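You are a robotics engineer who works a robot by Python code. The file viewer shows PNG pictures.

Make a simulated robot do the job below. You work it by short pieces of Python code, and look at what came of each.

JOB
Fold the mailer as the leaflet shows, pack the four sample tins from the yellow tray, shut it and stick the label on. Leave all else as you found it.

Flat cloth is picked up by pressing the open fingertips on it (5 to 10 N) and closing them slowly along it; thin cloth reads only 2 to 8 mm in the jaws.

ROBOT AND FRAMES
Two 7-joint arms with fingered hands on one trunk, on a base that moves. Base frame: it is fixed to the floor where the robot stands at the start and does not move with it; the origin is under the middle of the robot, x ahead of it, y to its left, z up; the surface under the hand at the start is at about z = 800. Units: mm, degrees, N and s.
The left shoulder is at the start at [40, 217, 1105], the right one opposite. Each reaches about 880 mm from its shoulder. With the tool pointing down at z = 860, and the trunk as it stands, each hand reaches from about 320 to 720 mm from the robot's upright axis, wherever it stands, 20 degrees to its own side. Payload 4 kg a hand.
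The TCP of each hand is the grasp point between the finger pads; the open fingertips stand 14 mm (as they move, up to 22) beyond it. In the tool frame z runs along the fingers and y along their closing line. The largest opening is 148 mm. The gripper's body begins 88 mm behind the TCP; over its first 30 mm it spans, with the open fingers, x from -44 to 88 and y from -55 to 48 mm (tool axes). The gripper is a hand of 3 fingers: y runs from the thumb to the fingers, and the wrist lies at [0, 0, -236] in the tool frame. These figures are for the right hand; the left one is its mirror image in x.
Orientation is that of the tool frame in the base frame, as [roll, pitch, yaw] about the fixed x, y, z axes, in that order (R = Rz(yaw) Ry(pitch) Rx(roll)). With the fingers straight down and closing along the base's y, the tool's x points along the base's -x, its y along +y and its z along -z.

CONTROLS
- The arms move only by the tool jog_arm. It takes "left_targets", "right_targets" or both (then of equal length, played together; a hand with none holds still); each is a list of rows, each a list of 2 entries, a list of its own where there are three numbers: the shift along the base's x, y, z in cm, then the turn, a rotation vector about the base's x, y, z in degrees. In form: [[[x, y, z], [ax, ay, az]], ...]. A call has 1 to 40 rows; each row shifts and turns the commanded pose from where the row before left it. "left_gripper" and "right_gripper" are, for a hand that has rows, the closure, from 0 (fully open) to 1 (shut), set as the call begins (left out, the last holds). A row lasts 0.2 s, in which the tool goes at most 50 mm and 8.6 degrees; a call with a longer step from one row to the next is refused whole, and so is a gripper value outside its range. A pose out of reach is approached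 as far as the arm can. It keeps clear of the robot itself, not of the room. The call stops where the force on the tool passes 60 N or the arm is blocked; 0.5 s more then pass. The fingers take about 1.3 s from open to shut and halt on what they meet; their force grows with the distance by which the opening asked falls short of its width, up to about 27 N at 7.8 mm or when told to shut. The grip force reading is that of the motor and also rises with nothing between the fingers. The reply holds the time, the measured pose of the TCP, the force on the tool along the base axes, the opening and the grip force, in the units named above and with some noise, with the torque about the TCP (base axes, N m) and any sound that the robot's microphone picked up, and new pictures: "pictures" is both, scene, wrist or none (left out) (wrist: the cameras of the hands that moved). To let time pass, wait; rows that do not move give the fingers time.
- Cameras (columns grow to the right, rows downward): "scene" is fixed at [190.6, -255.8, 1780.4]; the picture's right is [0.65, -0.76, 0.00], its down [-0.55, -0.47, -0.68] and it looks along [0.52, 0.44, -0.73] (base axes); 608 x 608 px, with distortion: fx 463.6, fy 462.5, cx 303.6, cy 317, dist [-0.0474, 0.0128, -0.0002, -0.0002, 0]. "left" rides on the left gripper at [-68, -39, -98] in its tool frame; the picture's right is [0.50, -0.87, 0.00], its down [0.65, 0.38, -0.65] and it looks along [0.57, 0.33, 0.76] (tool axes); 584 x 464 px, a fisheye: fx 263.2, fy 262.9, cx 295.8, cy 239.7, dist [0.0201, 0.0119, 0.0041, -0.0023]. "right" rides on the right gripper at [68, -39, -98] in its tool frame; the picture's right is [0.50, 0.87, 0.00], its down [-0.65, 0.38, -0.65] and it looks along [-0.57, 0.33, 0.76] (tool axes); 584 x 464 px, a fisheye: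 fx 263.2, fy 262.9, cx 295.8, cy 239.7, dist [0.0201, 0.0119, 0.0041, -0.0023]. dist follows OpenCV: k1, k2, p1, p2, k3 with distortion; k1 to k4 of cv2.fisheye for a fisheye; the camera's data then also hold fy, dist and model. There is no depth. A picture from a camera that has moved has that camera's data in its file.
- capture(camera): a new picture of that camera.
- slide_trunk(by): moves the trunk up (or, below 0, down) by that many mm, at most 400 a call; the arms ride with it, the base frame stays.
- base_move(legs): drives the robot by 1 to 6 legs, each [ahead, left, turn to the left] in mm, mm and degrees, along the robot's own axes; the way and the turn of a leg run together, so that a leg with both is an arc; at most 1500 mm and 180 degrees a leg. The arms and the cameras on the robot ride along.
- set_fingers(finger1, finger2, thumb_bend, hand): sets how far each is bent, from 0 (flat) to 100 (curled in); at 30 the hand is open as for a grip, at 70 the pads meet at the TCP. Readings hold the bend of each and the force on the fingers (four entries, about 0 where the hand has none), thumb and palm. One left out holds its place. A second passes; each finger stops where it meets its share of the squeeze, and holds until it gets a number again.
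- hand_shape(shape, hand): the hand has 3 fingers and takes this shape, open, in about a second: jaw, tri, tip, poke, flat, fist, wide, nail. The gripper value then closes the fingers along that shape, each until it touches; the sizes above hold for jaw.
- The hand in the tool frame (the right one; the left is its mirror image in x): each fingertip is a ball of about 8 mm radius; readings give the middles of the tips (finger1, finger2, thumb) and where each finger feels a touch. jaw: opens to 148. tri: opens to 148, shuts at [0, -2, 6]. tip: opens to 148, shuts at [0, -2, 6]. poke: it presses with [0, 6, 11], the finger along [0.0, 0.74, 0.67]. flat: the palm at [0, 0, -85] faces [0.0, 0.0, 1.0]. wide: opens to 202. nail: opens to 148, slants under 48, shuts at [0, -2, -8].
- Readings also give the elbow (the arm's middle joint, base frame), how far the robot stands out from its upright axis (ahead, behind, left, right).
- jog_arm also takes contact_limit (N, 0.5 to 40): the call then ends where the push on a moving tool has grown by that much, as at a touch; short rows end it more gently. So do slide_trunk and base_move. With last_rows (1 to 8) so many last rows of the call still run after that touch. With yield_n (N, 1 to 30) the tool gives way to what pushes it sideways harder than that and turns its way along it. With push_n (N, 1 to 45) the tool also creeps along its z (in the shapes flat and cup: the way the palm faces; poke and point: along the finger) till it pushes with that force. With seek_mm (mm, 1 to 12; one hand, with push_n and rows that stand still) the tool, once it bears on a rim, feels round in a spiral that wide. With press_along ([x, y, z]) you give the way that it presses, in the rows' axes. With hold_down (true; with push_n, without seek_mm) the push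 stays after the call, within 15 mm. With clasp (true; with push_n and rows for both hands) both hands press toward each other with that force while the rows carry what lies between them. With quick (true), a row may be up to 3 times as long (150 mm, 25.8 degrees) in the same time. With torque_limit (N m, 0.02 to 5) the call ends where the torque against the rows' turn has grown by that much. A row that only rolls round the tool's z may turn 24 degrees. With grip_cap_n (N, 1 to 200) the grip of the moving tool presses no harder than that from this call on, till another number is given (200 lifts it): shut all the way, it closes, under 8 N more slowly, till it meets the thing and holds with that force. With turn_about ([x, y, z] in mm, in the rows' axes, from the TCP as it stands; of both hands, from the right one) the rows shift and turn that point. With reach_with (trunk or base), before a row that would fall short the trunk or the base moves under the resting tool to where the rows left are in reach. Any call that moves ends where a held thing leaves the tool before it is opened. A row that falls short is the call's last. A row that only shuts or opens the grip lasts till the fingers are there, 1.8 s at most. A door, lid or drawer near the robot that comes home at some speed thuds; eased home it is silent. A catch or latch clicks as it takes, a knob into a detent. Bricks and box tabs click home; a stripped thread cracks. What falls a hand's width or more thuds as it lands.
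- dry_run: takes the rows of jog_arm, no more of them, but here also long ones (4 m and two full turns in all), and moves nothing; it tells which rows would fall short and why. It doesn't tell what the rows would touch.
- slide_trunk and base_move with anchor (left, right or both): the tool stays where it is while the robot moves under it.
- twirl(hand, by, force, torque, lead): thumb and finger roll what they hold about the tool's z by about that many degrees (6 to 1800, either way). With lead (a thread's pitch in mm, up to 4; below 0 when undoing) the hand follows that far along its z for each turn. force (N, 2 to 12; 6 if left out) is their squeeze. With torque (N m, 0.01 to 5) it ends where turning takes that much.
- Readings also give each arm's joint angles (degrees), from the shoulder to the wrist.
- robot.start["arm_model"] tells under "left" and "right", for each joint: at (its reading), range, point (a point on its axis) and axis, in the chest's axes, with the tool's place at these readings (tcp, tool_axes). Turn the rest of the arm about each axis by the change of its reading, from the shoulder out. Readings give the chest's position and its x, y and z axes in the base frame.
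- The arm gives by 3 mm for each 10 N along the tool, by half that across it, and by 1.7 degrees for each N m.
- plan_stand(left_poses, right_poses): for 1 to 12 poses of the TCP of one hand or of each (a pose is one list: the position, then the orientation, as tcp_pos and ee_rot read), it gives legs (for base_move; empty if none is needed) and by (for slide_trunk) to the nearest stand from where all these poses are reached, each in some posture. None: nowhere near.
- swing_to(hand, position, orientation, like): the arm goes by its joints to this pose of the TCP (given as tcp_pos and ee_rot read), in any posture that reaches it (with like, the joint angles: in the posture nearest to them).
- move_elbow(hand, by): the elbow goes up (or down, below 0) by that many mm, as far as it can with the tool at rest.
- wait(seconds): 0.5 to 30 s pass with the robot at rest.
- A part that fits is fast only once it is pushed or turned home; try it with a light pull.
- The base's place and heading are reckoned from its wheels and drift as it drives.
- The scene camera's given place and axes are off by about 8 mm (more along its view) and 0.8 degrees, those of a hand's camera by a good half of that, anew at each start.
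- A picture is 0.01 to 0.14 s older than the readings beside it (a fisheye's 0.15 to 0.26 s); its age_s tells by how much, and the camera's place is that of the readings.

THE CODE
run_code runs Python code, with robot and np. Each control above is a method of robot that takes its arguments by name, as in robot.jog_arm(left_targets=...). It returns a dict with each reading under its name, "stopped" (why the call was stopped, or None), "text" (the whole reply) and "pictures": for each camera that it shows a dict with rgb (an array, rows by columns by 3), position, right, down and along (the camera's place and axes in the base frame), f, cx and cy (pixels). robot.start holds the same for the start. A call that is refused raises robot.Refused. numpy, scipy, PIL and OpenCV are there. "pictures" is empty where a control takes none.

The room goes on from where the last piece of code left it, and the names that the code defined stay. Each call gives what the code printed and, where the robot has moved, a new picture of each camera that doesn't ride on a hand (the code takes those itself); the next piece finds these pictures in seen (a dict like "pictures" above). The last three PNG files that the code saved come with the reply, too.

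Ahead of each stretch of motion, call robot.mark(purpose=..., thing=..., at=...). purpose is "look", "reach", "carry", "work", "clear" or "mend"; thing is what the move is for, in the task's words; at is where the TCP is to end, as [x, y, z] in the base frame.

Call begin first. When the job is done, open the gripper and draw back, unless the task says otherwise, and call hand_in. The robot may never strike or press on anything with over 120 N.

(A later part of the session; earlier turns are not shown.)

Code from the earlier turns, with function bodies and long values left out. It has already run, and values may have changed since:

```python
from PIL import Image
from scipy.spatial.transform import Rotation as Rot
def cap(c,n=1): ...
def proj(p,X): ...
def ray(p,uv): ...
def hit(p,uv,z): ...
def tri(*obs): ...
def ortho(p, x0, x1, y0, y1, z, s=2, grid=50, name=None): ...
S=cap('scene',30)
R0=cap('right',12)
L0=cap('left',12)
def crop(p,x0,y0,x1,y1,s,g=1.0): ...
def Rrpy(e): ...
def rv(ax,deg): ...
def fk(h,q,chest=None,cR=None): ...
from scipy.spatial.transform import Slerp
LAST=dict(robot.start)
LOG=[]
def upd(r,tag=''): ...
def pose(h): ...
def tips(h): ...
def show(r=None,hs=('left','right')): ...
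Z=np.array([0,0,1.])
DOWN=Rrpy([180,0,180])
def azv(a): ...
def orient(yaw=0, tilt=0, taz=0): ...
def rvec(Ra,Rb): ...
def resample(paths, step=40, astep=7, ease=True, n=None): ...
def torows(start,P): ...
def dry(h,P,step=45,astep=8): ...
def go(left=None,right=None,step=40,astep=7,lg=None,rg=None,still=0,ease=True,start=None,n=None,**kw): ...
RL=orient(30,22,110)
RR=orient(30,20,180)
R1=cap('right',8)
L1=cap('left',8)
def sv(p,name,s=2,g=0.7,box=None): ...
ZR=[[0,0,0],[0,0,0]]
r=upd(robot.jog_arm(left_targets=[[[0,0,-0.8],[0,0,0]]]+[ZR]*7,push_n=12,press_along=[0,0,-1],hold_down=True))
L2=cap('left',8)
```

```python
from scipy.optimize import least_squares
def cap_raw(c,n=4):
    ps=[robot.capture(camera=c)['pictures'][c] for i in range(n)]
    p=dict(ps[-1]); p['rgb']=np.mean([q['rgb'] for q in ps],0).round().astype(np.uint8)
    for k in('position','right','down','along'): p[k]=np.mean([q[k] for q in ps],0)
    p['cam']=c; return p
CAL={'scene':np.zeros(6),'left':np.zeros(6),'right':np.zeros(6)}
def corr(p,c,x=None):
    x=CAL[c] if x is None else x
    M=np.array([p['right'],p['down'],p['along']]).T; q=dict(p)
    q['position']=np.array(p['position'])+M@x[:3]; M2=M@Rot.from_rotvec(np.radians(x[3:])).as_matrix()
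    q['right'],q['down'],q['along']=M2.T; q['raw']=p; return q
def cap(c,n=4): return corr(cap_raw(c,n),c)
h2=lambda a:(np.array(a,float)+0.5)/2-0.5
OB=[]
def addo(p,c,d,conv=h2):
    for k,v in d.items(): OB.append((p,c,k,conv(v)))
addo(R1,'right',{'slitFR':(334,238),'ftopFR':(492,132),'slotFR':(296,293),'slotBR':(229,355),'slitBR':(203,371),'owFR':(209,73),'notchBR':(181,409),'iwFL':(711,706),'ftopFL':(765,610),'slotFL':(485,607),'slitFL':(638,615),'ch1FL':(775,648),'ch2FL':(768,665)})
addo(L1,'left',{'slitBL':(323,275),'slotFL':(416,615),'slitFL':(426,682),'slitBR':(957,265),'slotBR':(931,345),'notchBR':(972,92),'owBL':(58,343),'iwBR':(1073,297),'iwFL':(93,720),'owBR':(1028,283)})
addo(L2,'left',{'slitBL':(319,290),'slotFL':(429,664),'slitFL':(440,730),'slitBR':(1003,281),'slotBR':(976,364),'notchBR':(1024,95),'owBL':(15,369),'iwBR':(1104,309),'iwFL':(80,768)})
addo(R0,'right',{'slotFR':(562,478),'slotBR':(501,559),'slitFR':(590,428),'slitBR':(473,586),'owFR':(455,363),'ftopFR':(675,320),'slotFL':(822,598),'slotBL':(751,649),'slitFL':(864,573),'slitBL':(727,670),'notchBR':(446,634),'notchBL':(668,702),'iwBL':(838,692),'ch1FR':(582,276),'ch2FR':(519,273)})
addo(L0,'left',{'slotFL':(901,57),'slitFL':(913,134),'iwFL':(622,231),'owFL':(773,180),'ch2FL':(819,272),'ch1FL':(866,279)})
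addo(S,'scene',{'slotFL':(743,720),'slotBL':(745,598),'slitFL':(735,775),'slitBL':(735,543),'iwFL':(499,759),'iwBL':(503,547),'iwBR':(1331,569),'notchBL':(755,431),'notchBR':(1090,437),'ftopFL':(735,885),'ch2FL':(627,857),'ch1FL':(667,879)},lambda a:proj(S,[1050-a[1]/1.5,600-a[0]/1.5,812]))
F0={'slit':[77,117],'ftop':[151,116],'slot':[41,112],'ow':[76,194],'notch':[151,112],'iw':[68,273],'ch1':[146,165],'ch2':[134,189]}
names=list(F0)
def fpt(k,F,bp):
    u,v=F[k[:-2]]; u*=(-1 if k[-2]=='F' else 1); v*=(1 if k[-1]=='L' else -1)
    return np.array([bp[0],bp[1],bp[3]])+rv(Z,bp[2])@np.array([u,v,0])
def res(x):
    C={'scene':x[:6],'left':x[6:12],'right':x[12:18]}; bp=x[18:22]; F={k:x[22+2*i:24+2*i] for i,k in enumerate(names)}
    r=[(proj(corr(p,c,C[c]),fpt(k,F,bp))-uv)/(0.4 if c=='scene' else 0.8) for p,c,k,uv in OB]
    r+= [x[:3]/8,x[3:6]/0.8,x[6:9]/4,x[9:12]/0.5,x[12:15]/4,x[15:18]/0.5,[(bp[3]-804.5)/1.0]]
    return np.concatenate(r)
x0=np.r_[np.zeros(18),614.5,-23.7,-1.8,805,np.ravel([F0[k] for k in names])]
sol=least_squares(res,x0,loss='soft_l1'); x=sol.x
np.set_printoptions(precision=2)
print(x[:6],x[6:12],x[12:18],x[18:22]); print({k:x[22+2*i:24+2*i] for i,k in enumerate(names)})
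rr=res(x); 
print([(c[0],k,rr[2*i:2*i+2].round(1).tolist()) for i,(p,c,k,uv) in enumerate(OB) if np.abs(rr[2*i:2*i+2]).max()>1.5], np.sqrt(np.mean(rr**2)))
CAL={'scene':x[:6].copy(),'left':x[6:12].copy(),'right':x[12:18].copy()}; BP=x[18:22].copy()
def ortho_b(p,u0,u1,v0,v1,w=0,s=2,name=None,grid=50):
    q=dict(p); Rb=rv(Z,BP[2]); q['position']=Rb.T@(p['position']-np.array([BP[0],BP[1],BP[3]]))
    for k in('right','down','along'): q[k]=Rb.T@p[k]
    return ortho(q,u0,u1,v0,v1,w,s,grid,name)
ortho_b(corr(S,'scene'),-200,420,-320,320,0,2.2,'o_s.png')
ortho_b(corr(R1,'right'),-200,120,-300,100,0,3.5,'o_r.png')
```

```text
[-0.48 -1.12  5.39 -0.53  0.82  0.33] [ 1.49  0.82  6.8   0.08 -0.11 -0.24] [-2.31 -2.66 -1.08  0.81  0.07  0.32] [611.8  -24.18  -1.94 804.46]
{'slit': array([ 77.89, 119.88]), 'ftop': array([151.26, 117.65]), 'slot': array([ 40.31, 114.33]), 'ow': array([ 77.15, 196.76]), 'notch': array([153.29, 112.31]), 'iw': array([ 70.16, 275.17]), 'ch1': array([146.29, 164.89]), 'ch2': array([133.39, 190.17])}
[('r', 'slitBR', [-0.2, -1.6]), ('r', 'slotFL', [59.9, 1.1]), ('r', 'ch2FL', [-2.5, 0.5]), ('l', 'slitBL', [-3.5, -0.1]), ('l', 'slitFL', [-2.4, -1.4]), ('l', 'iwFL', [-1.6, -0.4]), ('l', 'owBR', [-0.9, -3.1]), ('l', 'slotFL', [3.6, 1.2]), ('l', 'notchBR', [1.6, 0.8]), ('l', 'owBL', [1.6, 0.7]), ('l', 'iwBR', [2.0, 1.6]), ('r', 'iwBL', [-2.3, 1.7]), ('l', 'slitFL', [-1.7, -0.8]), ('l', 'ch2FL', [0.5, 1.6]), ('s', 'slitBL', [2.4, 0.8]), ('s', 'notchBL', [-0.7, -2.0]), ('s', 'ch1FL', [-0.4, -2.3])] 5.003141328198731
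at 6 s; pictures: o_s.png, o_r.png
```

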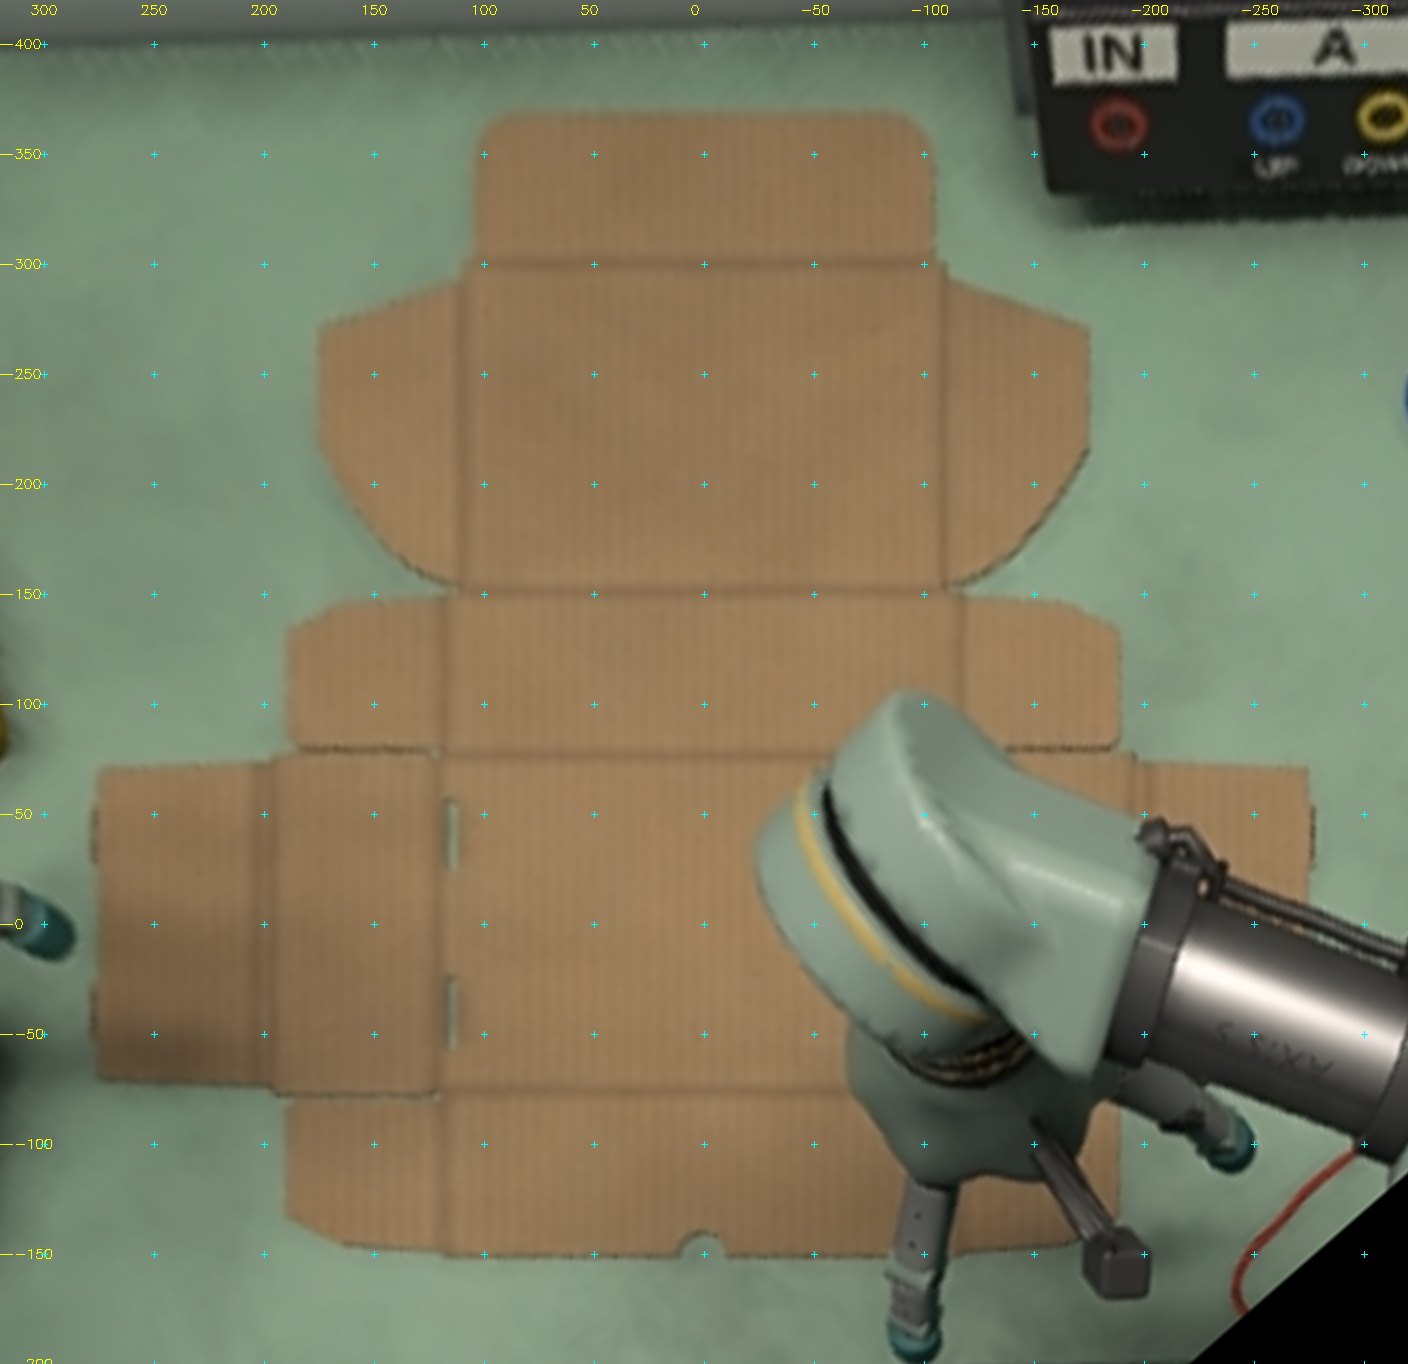

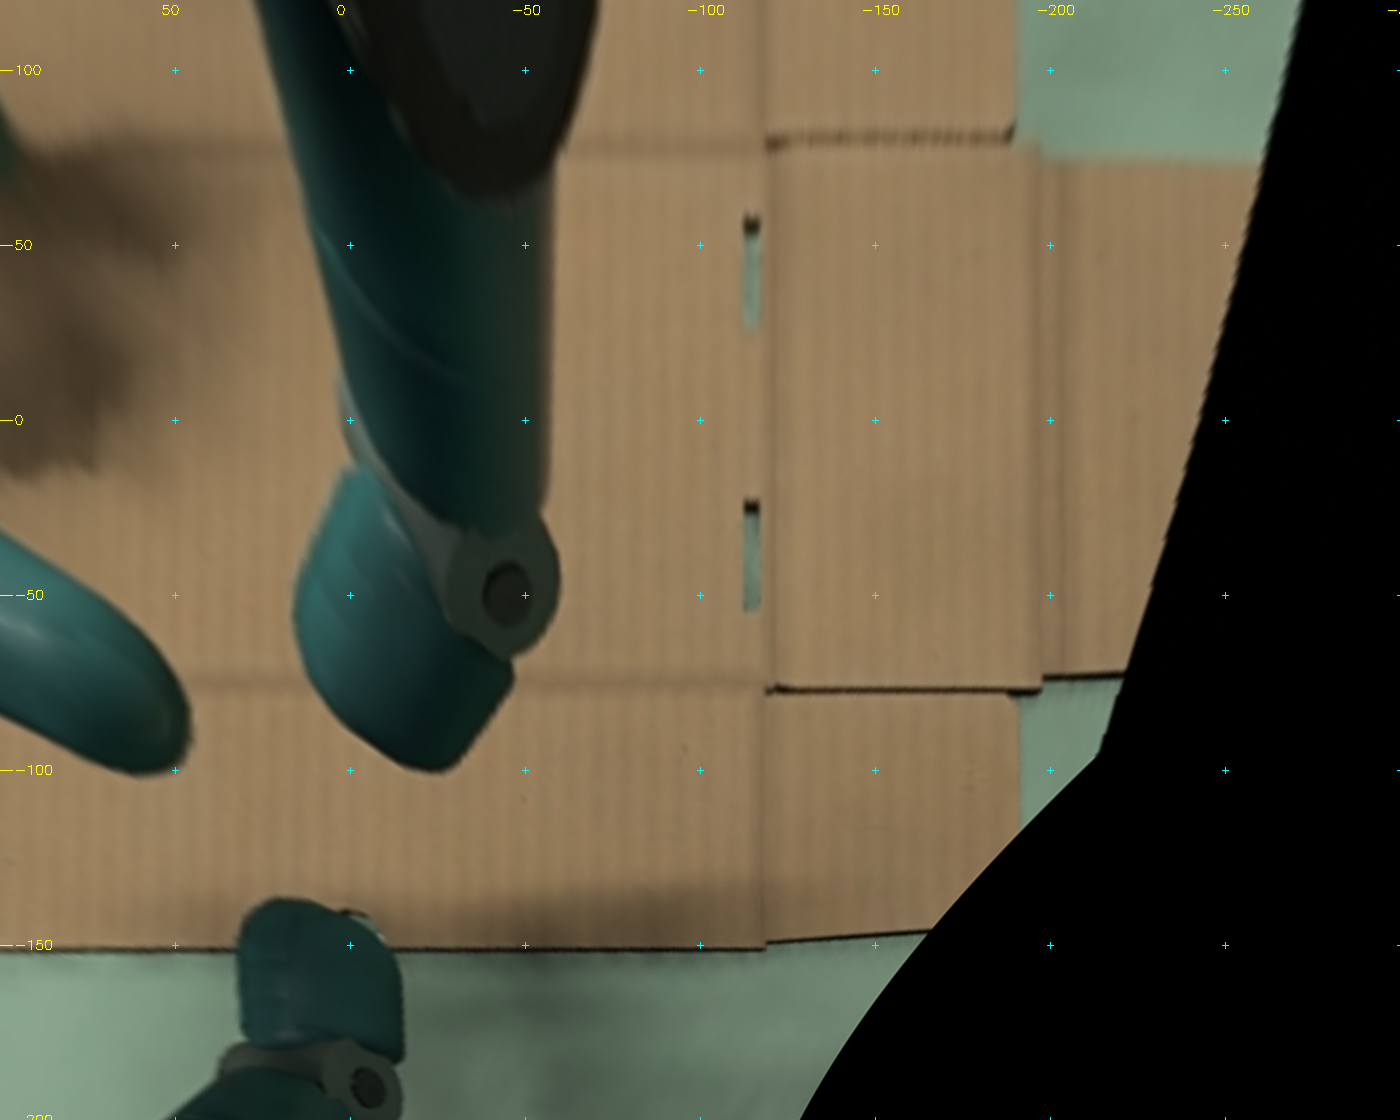

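```python
robot.mark(purpose='reach',thing='edge of the front wall',at=[468,-60,812])
p,R=pose('right'); t=tips('right')[0]
r=go(right=[(p+np.array([443,-60,818.])-t,R)],step=20); show(r,['right'])
r=upd(robot.jog_arm(right_targets=[ZR]*6,push_n=3,press_along=[0,0,-1]))
show(r); print(LAST['right_fingertips'])
R2=cap('right',6); sv(R2,'r.png',5,0.7,(260,150,500,330))
```

```text
stopped: None | clock 7.8
right p [467.1, -60.5, 818.7] rot [-169.9, 17.3, -148.6] F [-0.9, 0.3, 0.2] T [0.04, -0.01, -0.01] w 30.1 gf 0.1 ff [0.1, 0.1, 0.0, 0.0, 0.1, 0.0]
   tips [[443.1, -61.3, 818.4], [474.9, -40.7, 830.7], [474.6, -79.9, 829.8]] q [84.9, 24.0, -96.2, 119.6, -151.7, 105.9, 124.2] bend [67.0, 67.0, 55.0]
   > left_still pressing with: 12
   > left_touch: [[-10.5, 12.6, 15.8], [11.1, 14.2, 15.6], -]
   > right joints allow a turn about the tool's z of: [60.0, -340.0]
stopped: None | clock 9.6
left p [649.2, 40.9, 821.5] rot [-158.3, -3.4, -150.8] F [-1.3, 0.6, 13.0] T [0.11, -0.05, 0.01] w 21.2 gf 0.0 ff [13.0, 0.1, 0.1, 0.0, 0.0, 0.0]
   tips [[659.0, 53.7, 813.4], [632.2, 38.0, 813.4], [659.4, 24.0, 823.3]] q [79.4, 16.7, -79.8, 61.3, -117.1, 84.6, -42.6] bend [65.0, 64.0, 64.0]
right p [468.3, -59.5, 812.4] rot [-170.0, 17.3, -148.6] F [0.6, 0.8, 0.2] T [-0.01, -0.01, 0.03] w 30.1 gf 0.0 ff [0.1, 0.0, 0.1, 0.0, 0.0, 0.0]
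   tips [[444.3, -60.3, 812.1], [476.1, -39.7, 824.4], [475.9, -78.9, 823.4]] q [84.1, 24.0, -96.6, 119.2, -152.4, 105.4, 124.3] bend [67.0, 67.0, 55.0]
   > left_mean force: [-1.4, 1.02, 13.12]
   > left_still pressing with: 12
   > left_touch: [[-11.9, 11.5, 13.9], -, -]
   > right_mean force: [0.09, -0.05, 0.12]
   > right joints allow a turn about the tool's z of: [60.0, -340.0]
[[20.1, 10.6, -7.9], [-19.8, 11.5, -8.5], [0.2, -22.2, -7.9]]
at 10 s; pictures: scene, r.png
```

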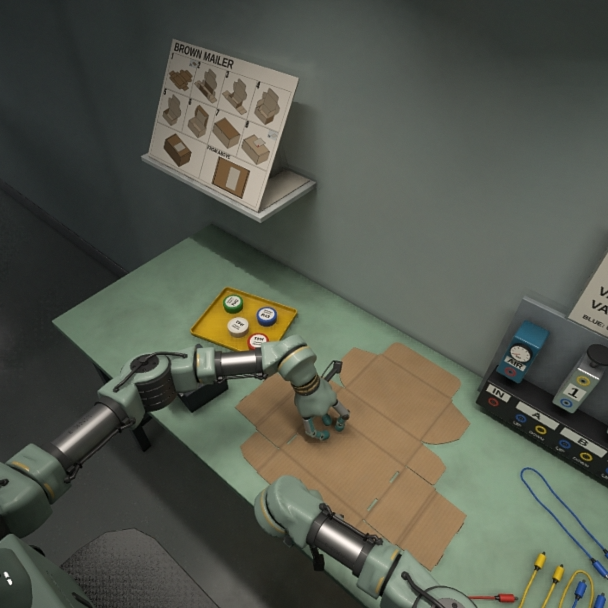

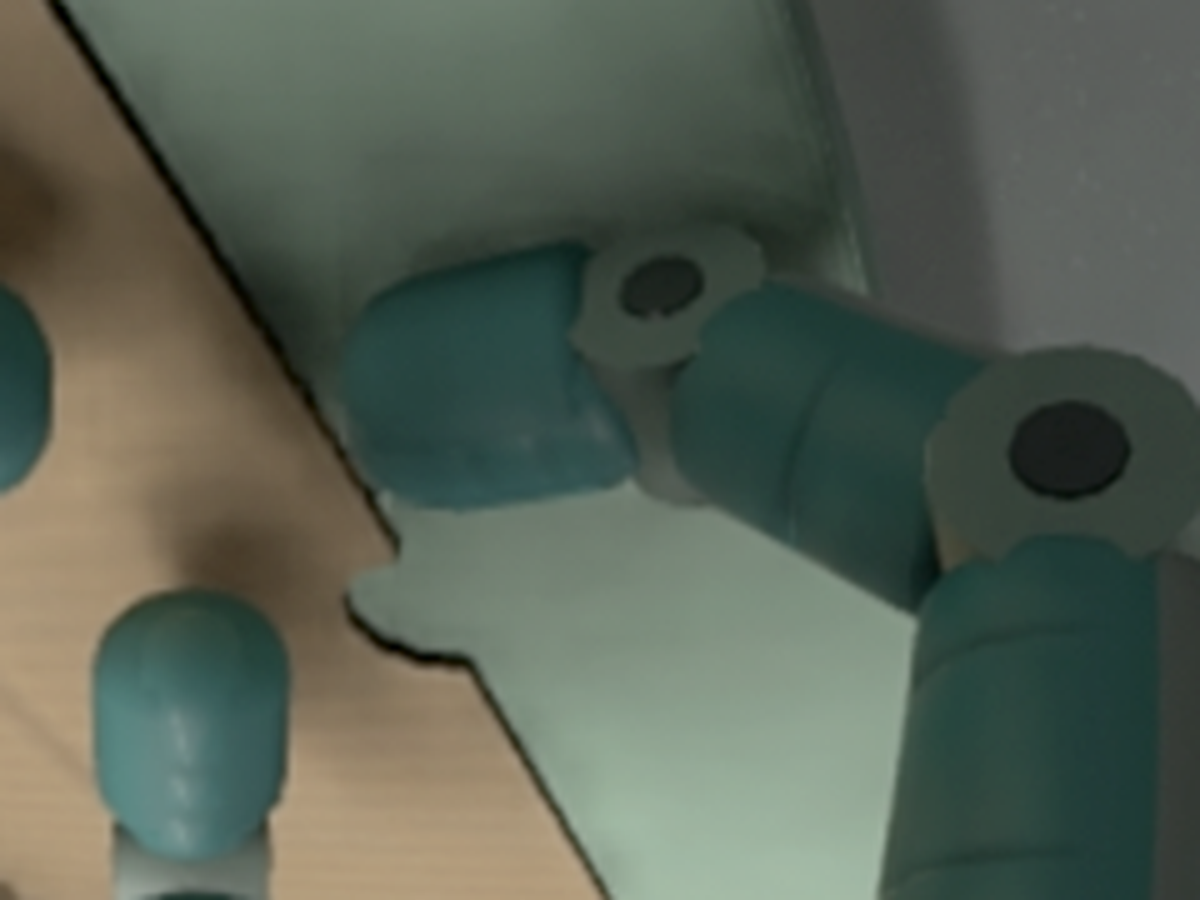

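```python
r=upd(robot.jog_arm(right_targets=[ZR]*7,push_n=3,press_along=[0,0,-1]))
show(r); print(LAST['right_fingertips'])
R2=cap('right',6); sv(R2,'r.png',5,0.7,(260,150,500,330))
```

```text
stopped: None | clock 11.3
left p [649.0, 40.6, 822.0] rot [-158.3, -3.4, -150.8] F [-3.6, 0.5, 13.3] T [0.14, -0.01, 0.01] w 21.1 gf 0.1 ff [13.4, 0.1, 0.0, 0.0, 0.1, 0.0]
   tips [[659.8, 53.7, 811.9], [632.0, 37.7, 813.9], [659.2, 23.7, 823.8]] q [79.4, 16.6, -79.8, 61.1, -117.0, 84.6, -42.8] bend [65.0, 64.0, 64.0]
right p [467.0, -59.5, 808.9] rot [-170.1, 17.0, -148.7] F [-1.3, -1.0, 2.6] T [0.0, 0.13, 0.03] w 29.7 gf 0.1 ff [3.1, 0.1, 0.1, 0.1, 0.0, 0.1]
   tips [[443.5, -59.3, 808.9], [474.9, -39.7, 820.8], [474.6, -78.9, 819.9]] q [83.7, 24.0, -96.6, 119.0, -152.3, 105.1, 124.2] bend [68.0, 67.0, 55.0]
   > left_mean force: [-2.39, 0.56, 13.09]
   > left_still pressing with: 12
   > left_touch: [[-12.0, 11.3, 14.9], -, -]
   > right_mean force: [-0.18, 0.12, 2.16]
   > right_touch: [[39.9, 23.3, -6.9], -, -]
   > right joints allow a turn about the tool's z of: [60.0, -340.0]
[[19.1, 11.2, -7.9], [-19.8, 11.5, -8.5], [0.2, -22.2, -7.9]]
at 11 s; pictures: scene, r.png
```

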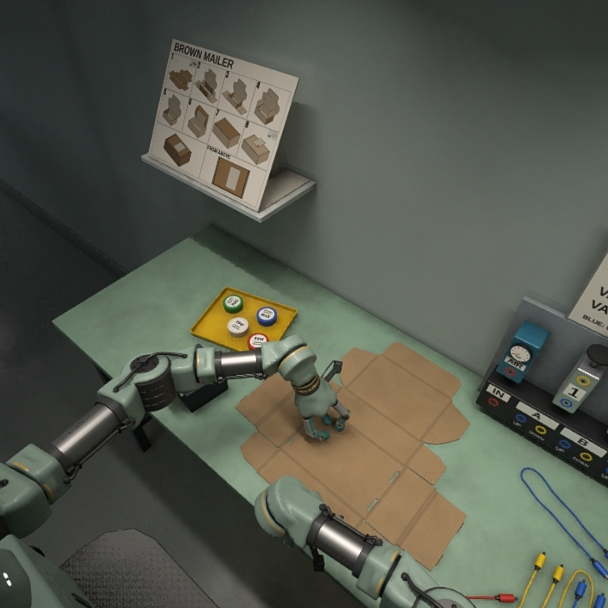

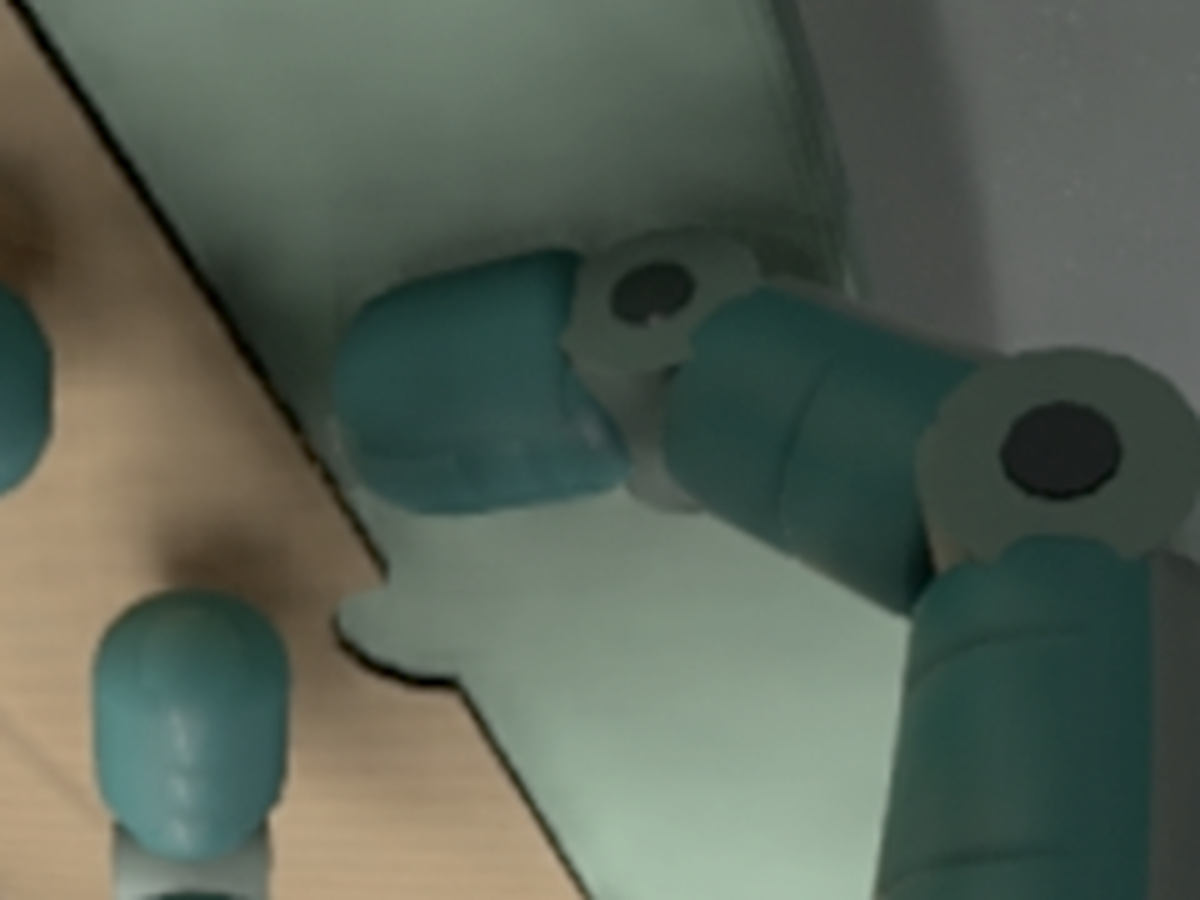

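```python
p,R=pose('right'); tl=np.array(LAST['right_fingertips'][0]); t=tips('right')[0]
R9=orient(28,9,178)
r=go(right=[(t+np.array([2,0,1.0])-R9@tl,R9)],astep=4,push_n=3,press_along=[0,0,-1],still=5)
show(r); print(LAST['right_fingertips'])
R2=cap('right',10); sv(R2,'r.png',8,0.6,(280,180,430,300))
```

```text
stopped: None | clock 13.7
left p [648.6, 39.0, 822.0] rot [-158.2, -3.4, -150.8] F [-3.0, 0.5, 13.5] T [0.15, -0.04, 0.06] w 21.1 gf 0.1 ff [12.3, 0.0, 0.0, 0.1, 0.0, 0.0]
   tips [[658.1, 53.3, 811.4], [631.6, 36.1, 813.9], [658.8, 22.1, 823.8]] q [79.4, 16.5, -79.9, 61.2, -117.0, 84.7, -42.6] bend [64.0, 64.0, 64.0]
right p [468.1, -59.6, 802.5] rot [-175.0, 8.1, -151.7] F [-1.0, -0.5, 4.2] T [-0.02, 0.11, 0.03] w 29.6 gf 0.1 ff [4.4, 0.0, 0.1, 0.0, 0.0, 0.1]
   tips [[445.1, -58.9, 808.2], [478.7, -40.1, 812.7], [476.9, -79.2, 812.2]] q [82.7, 23.1, -93.4, 110.0, -141.1, 104.8, 116.8] bend [68.0, 67.0, 55.0]
   > left_mean force: [-3.26, -0.08, 12.59]
   > left_still pressing with: 12
   > left_touch: [[-12.8, 12.7, 15.1], -, -]
   > right_mean force: [-0.88, -0.26, 2.45]
   > right_touch: [[20.2, 12.2, -0.6], -, -]
   > right joints allow a turn about the tool's z of: [70.0, -310.0]
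[[18.9, 10.7, -9.4], [-19.8, 11.5, -8.5], [0.2, -22.2, -7.9]]
at 14 s; pictures: scene, r.png
```

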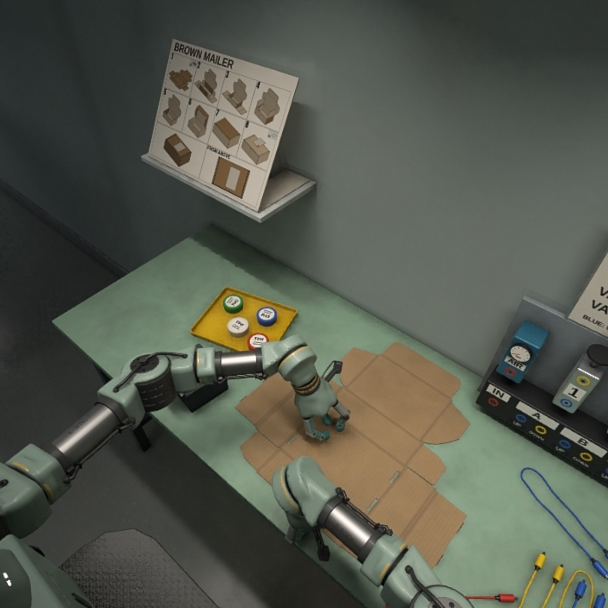

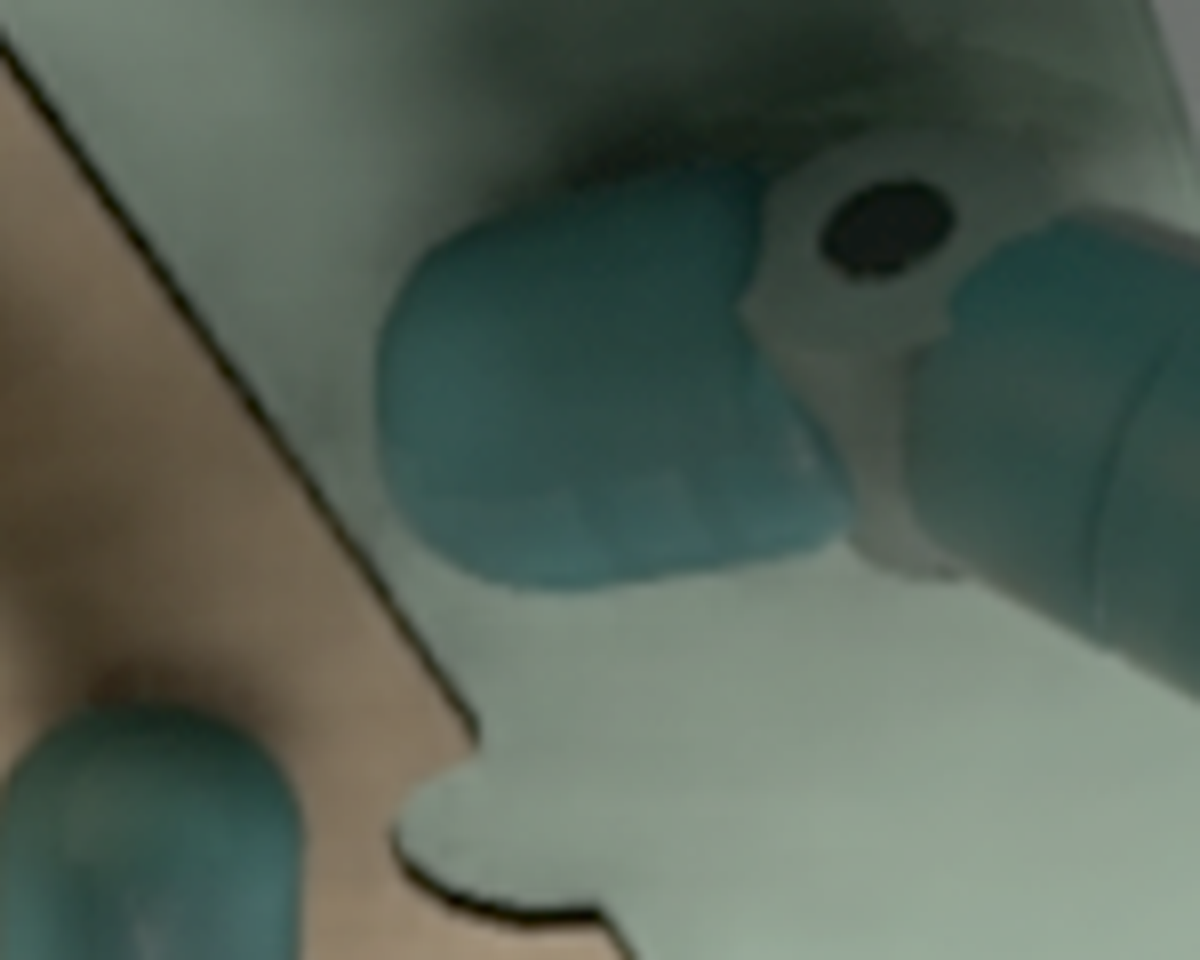

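```python
robot.mark(purpose='work',thing='slip the fingertip under the front wall',at=[482,-60,803])
r=upd(robot.jog_arm(right_targets=[[[0.2,0,0],[0,0,0]]]*5+[ZR],push_n=3,press_along=[0,0,-1]))
show(r); print(LAST['right_fingertips'])
R2=cap('right',10); sv(R2,'r.png',8,0.6,(280,180,430,300))
```

```text
stopped: None | clock 15.2
left p [648.8, 39.4, 821.7] rot [-158.2, -3.4, -150.8] F [-3.6, 1.3, 12.7] T [0.15, -0.01, 0.07] w 21.2 gf 0.0 ff [12.5, 0.0, 0.0, 0.0, 0.0, 0.0]
   tips [[659.4, 52.2, 812.1], [631.8, 36.5, 813.6], [659.0, 22.5, 823.5]] q [79.4, 16.5, -79.9, 61.2, -117.1, 84.7, -42.6] bend [64.0, 64.0, 64.0]
right p [478.2, -58.8, 803.7] rot [-175.1, 7.8, -151.5] F [-0.7, 0.0, 3.0] T [-0.01, 0.11, 0.01] w 29.6 gf 0.0 ff [2.9, 0.0, 0.1, 0.0, 0.0, 0.0]
   tips [[453.5, -57.2, 806.5], [488.7, -39.2, 813.8], [487.1, -78.4, 813.3]] q [83.0, 22.9, -93.1, 107.8, -140.2, 104.3, 115.0] bend [66.0, 67.0, 55.0]
   > left_still pressing with: 12
   > left_touch: [[-12.2, 12.4, 14.7], -, -]
   > right_touch: [[21.3, 12.5, -0.5], -, -]
   > right joints allow a turn about the tool's z of: [70.0, -310.0]
[[20.4, 12.7, -6.7], [-19.8, 11.5, -8.5], [0.2, -22.2, -7.9]]
at 15 s; pictures: scene, r.png
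```

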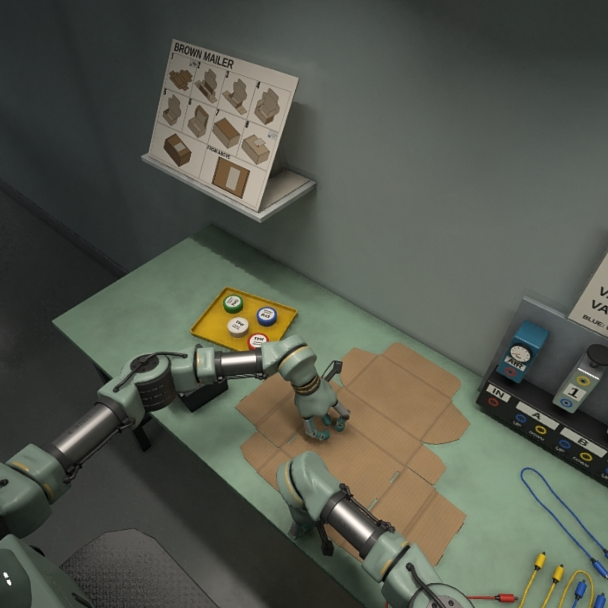

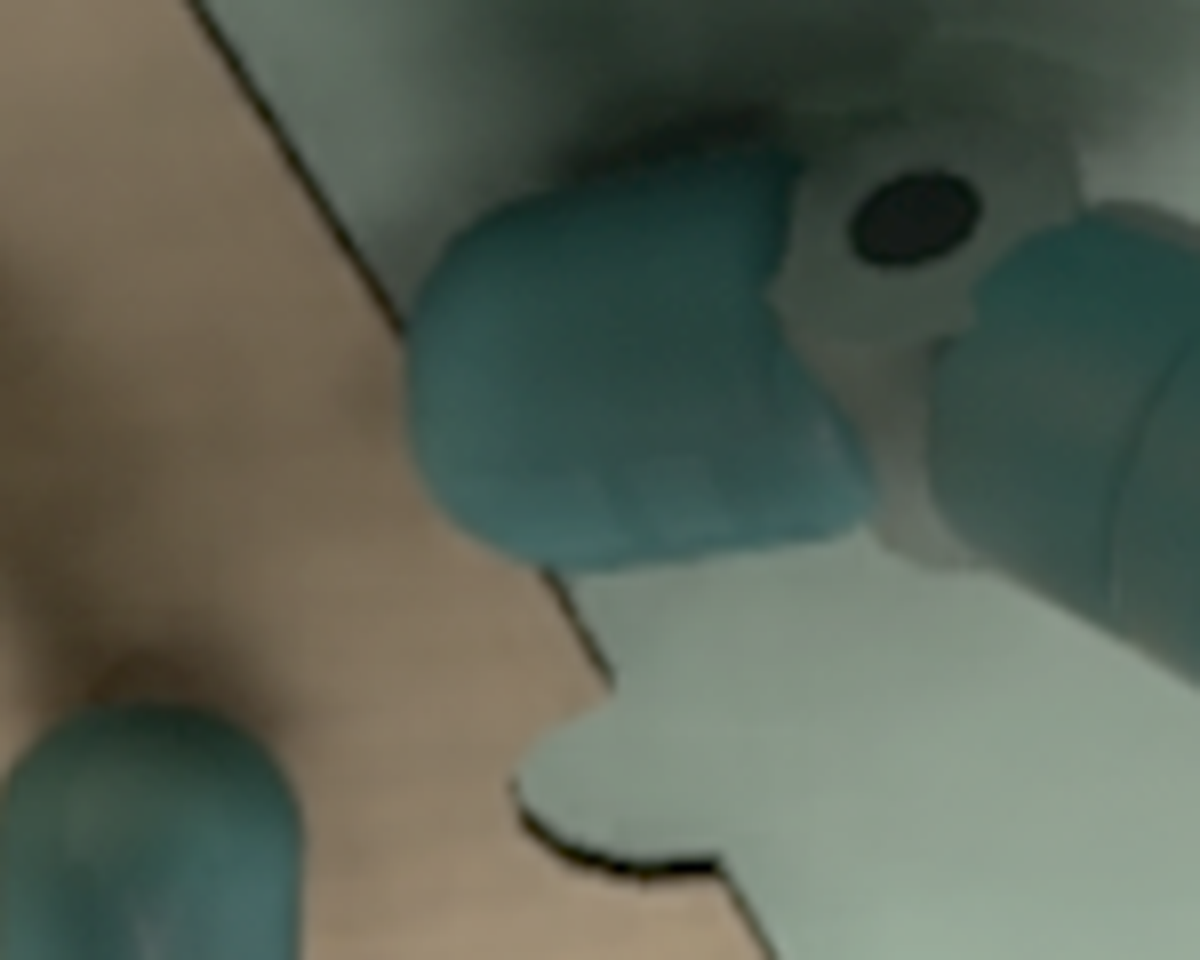

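```python
r=upd(robot.jog_arm(right_targets=[[[0.125,0,0],[0,0,0]]]*4+[ZR],push_n=3,press_along=[0,0,-1]))
show(r); print(LAST['right_fingertips'])
R2=cap('right',10); sv(R2,'r.png',8,0.6,(280,180,430,300))
```

```text
stopped: None | clock 16.6
left p [649.5, 40.3, 821.6] rot [-158.3, -3.3, -150.7] F [-1.3, 0.7, 10.6] T [0.13, -0.04, 0.02] w 21.2 gf 0.0 ff [11.6, 0.1, 0.0, 0.1, 0.0, 0.0]
   tips [[660.9, 53.5, 811.2], [632.5, 37.3, 813.5], [659.8, 23.4, 823.4]] q [79.4, 16.6, -79.9, 61.2, -117.1, 84.6, -42.6] bend [64.0, 64.0, 64.0]
right p [481.6, -60.0, 804.4] rot [-175.2, 7.8, -151.4] F [-3.8, 0.2, 3.0] T [0.0, 0.06, 0.02] w 30.3 gf 0.0 ff [4.9, 0.1, 0.0, 0.0, 0.0, 0.1]
   tips [[456.9, -59.4, 806.7], [492.1, -40.4, 814.5], [490.5, -79.6, 814.0]] q [83.1, 22.7, -93.1, 106.9, -139.9, 104.1, 114.4] bend [66.0, 67.0, 55.0]
   > left_still pressing with: 12
   > left_touch: [[-14.3, 11.8, 14.7], -, -]
   > right_touch: [[17.7, 10.5, -1.6], -, -]
   > right joints allow a turn about the tool's z of: [80.0, -310.0]
[[20.9, 11.9, -6.2], [-19.8, 11.5, -8.5], [0.2, -22.2, -7.9]]
at 17 s; pictures: scene, r.png
```

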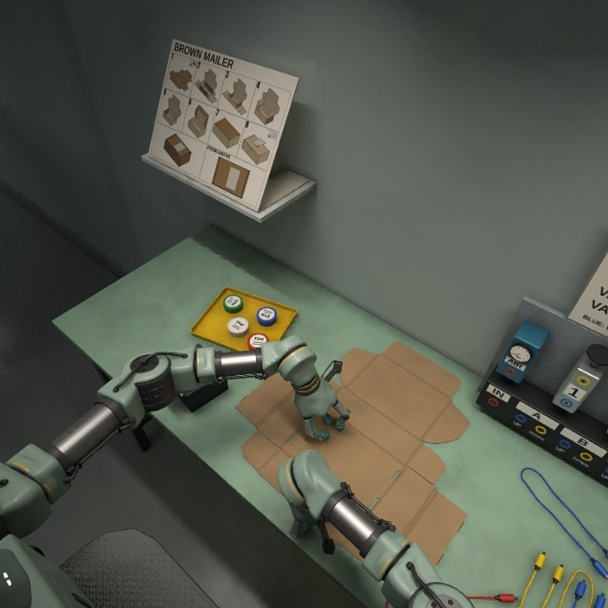

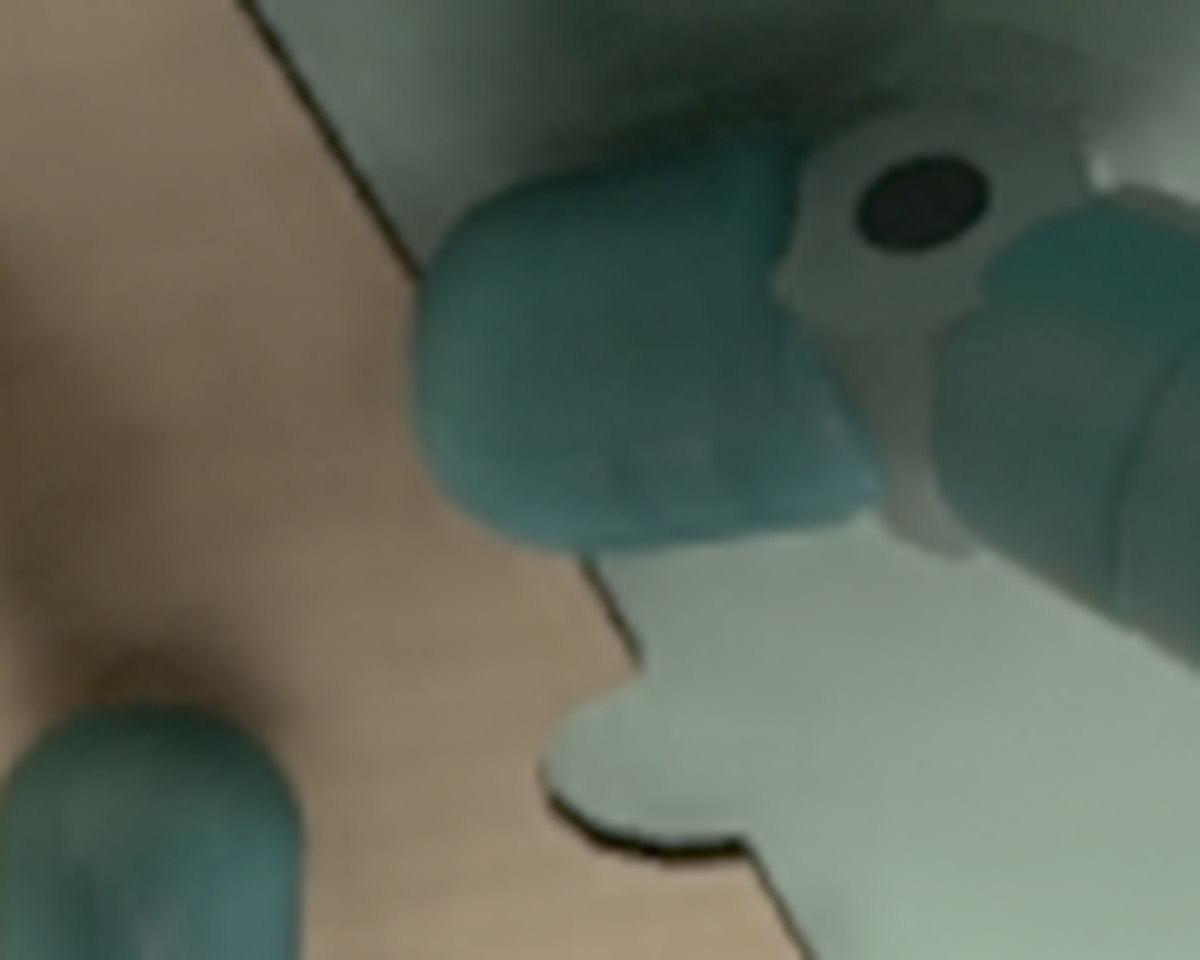

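```python
L3=cap('left',16); S3=cap('scene',16)
a=np.hstack([crop(R1,160,285,260,365,7,0.6),crop(L3,340,375,440,455,7,0.6)])
b=np.hstack([crop(S3,295,400,355,448,700/60,0.6),crop(L3,235,175,335,255,7,0.6)])
Image.fromarray(np.vstack([a,b])).save('f.png')
r=upd(robot.wait(seconds=0.6)); show(r); print(LAST['right_fingertips'])
```

```text
stopped: None | clock 17.2
left p [649.8, 40.2, 821.6] rot [-158.3, -3.2, -150.7] F [-1.0, 0.3, 10.8] T [0.11, -0.08, -0.02] w 21.5 gf 0.0 ff [11.2, 0.1, 0.0, 0.0, 0.1, 0.0]
   tips [[661.2, 53.4, 811.2], [632.8, 37.2, 813.4], [660.1, 23.3, 823.4]] q [79.4, 16.6, -79.9, 61.2, -117.1, 84.6, -42.6] bend [64.0, 64.0, 64.0]
right p [481.9, -60.2, 803.9] rot [-175.1, 7.8, -151.4] F [-3.4, -1.1, 2.9] T [0.02, 0.05, 0.03] w 30.4 gf 0.0 ff [5.4, 0.0, 0.1, 0.0, 0.0, 0.0]
   tips [[456.8, -59.7, 807.5], [492.4, -40.6, 814.0], [490.8, -79.8, 813.5]] q [83.0, 22.7, -93.1, 106.9, -139.9, 104.1, 114.3] bend [66.0, 67.0, 55.0]
   > left_mean force: [-1.42, 0.86, 11.52]
   > left_still pressing with: 12
   > left_touch: [[-14.4, 12.5, 14.6], -, -]
   > right_mean force: [-4.12, -0.6, 2.47]
   > right_touch: [[16.8, 11.0, -0.6], -, -]
[[21.1, 11.9, -7.6], [-19.8, 11.5, -8.5], [0.2, -22.2, -7.9]]
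at 17 s; pictures: scene, f.png
```

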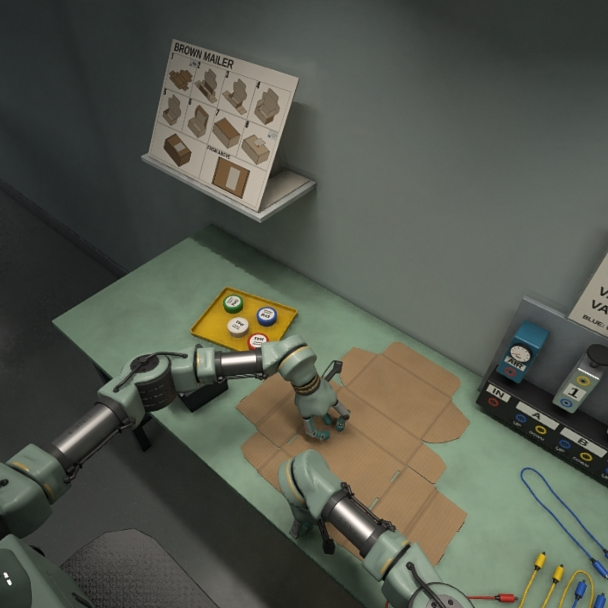

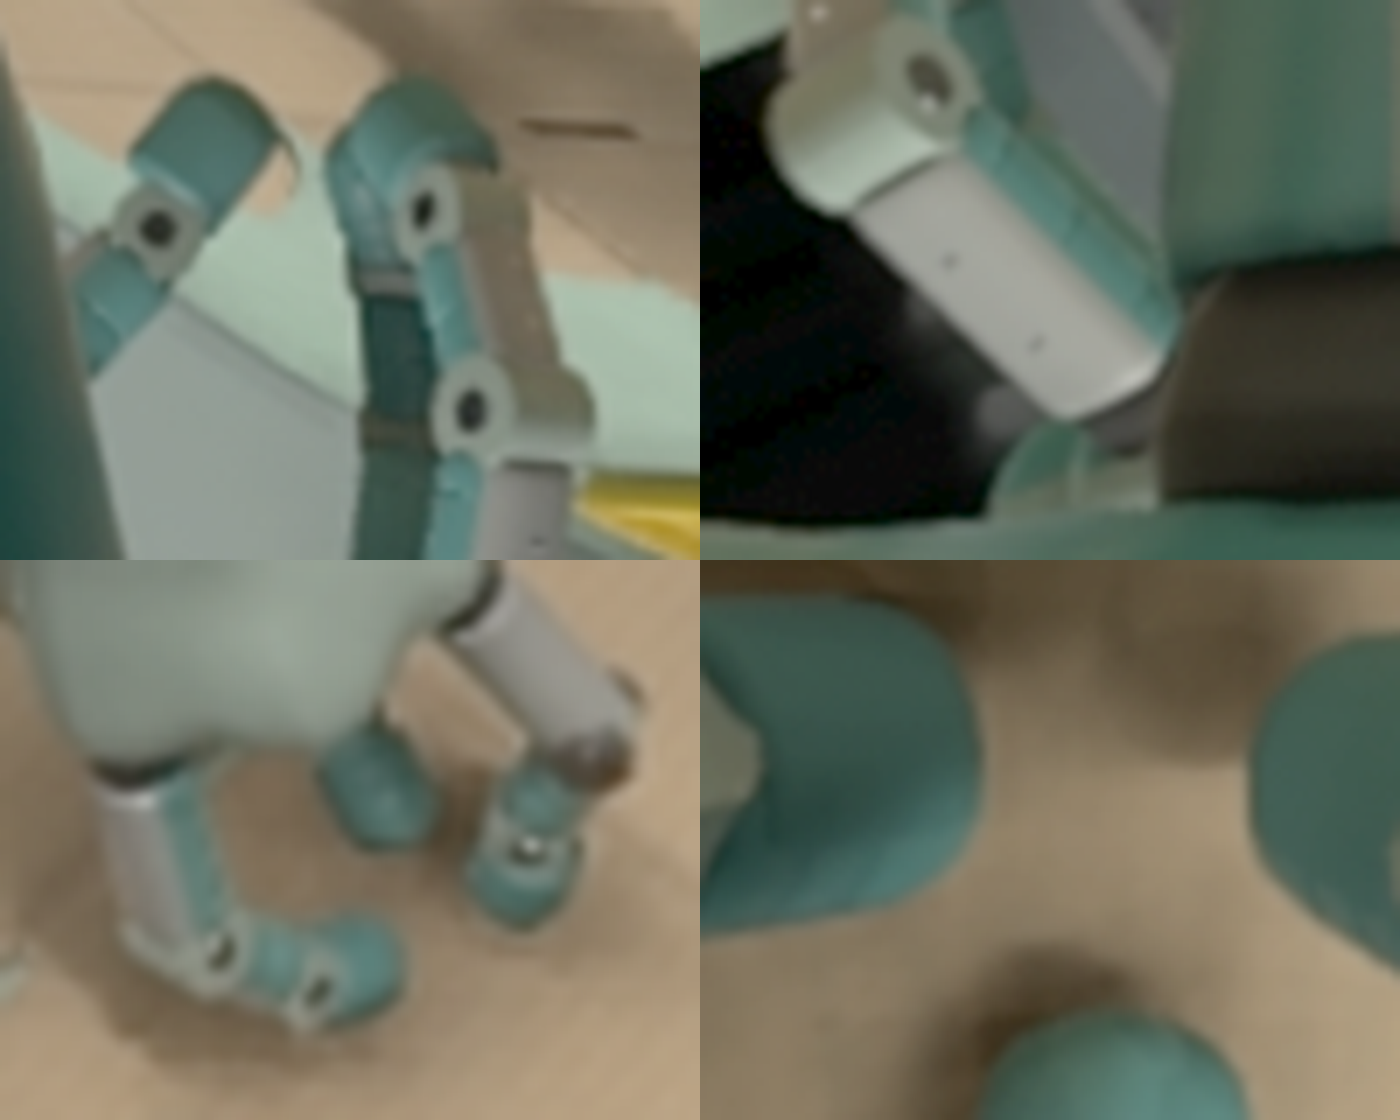

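```python
import re
r=robot.capture(camera='right'); print([k for k in r.keys()])
def avg(n=6):
    A={}
    for i in range(n):
        r=upd(robot.wait(seconds=0.5))
        for h in('left','right'):
            for k in('_touch','_fingertips','_tcp_pos','_mean force'):
                A.setdefault(h+k,[]).append(r.get(h+k))
    return A
A=avg(8)
for h in('left','right'):
    print(A[h+'_touch'][0])
    t=np.array([a[0] for a in A[h+'_touch'] if a is not None and a[0] is not None and not isinstance(a[0],str)],float); f=np.array([a[0] for a in A[h+'_fingertips']])
    print(h,'touch',t.mean(0),t.std(0),'tip',f.mean(0),f.std(0),'off',t.mean(0)-f.mean(0),'tcp',np.mean(A[h+'_tcp_pos'],0),'F',np.mean(A[h+'_mean force'],0))
    p,R=pose(h); print('  base: touch',np.mean(A[h+'_tcp_pos'],0)+R@t.mean(0),'tip',np.mean(A[h+'_tcp_pos'],0)+R@f.mean(0))
R3=cap('right',10); ortho_b(R3,-200,100,-220,80,0,4,'o_r.png')
```

```text
['stopped', 'text', 'taken', 'pictures']
[[-14.0, 12.7, 15.6], None, None]
left touch [-12.57  12.17  15.01] [0.71 0.33 0.41] tip [-16.51   8.89   6.41] [0.63 0.15 0.24] off [3.94 3.29 8.6 ] tcp [650.85  39.99 822.15] F [ 0.91  0.4  11.3 ]
  base: touch [658.21  50.6  803.05] tip [661.99  52.89 812.03]
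[[16.7, 10.3, -1.3], None, None]
right touch [16.01 10.73 -1.2 ] [0.41 0.38 0.43] tip [20.4  11.55 -7.62] [0.35 0.26 0.22] off [-4.39 -0.82  6.42] tcp [481.34 -59.96 803.14] F [-5.49 -1.66  2.69]
  base: touch [462.21 -58.1  801.27] tip [456.99 -59.39 806.96]
at 21 s; pictures: scene, o_r.png
```

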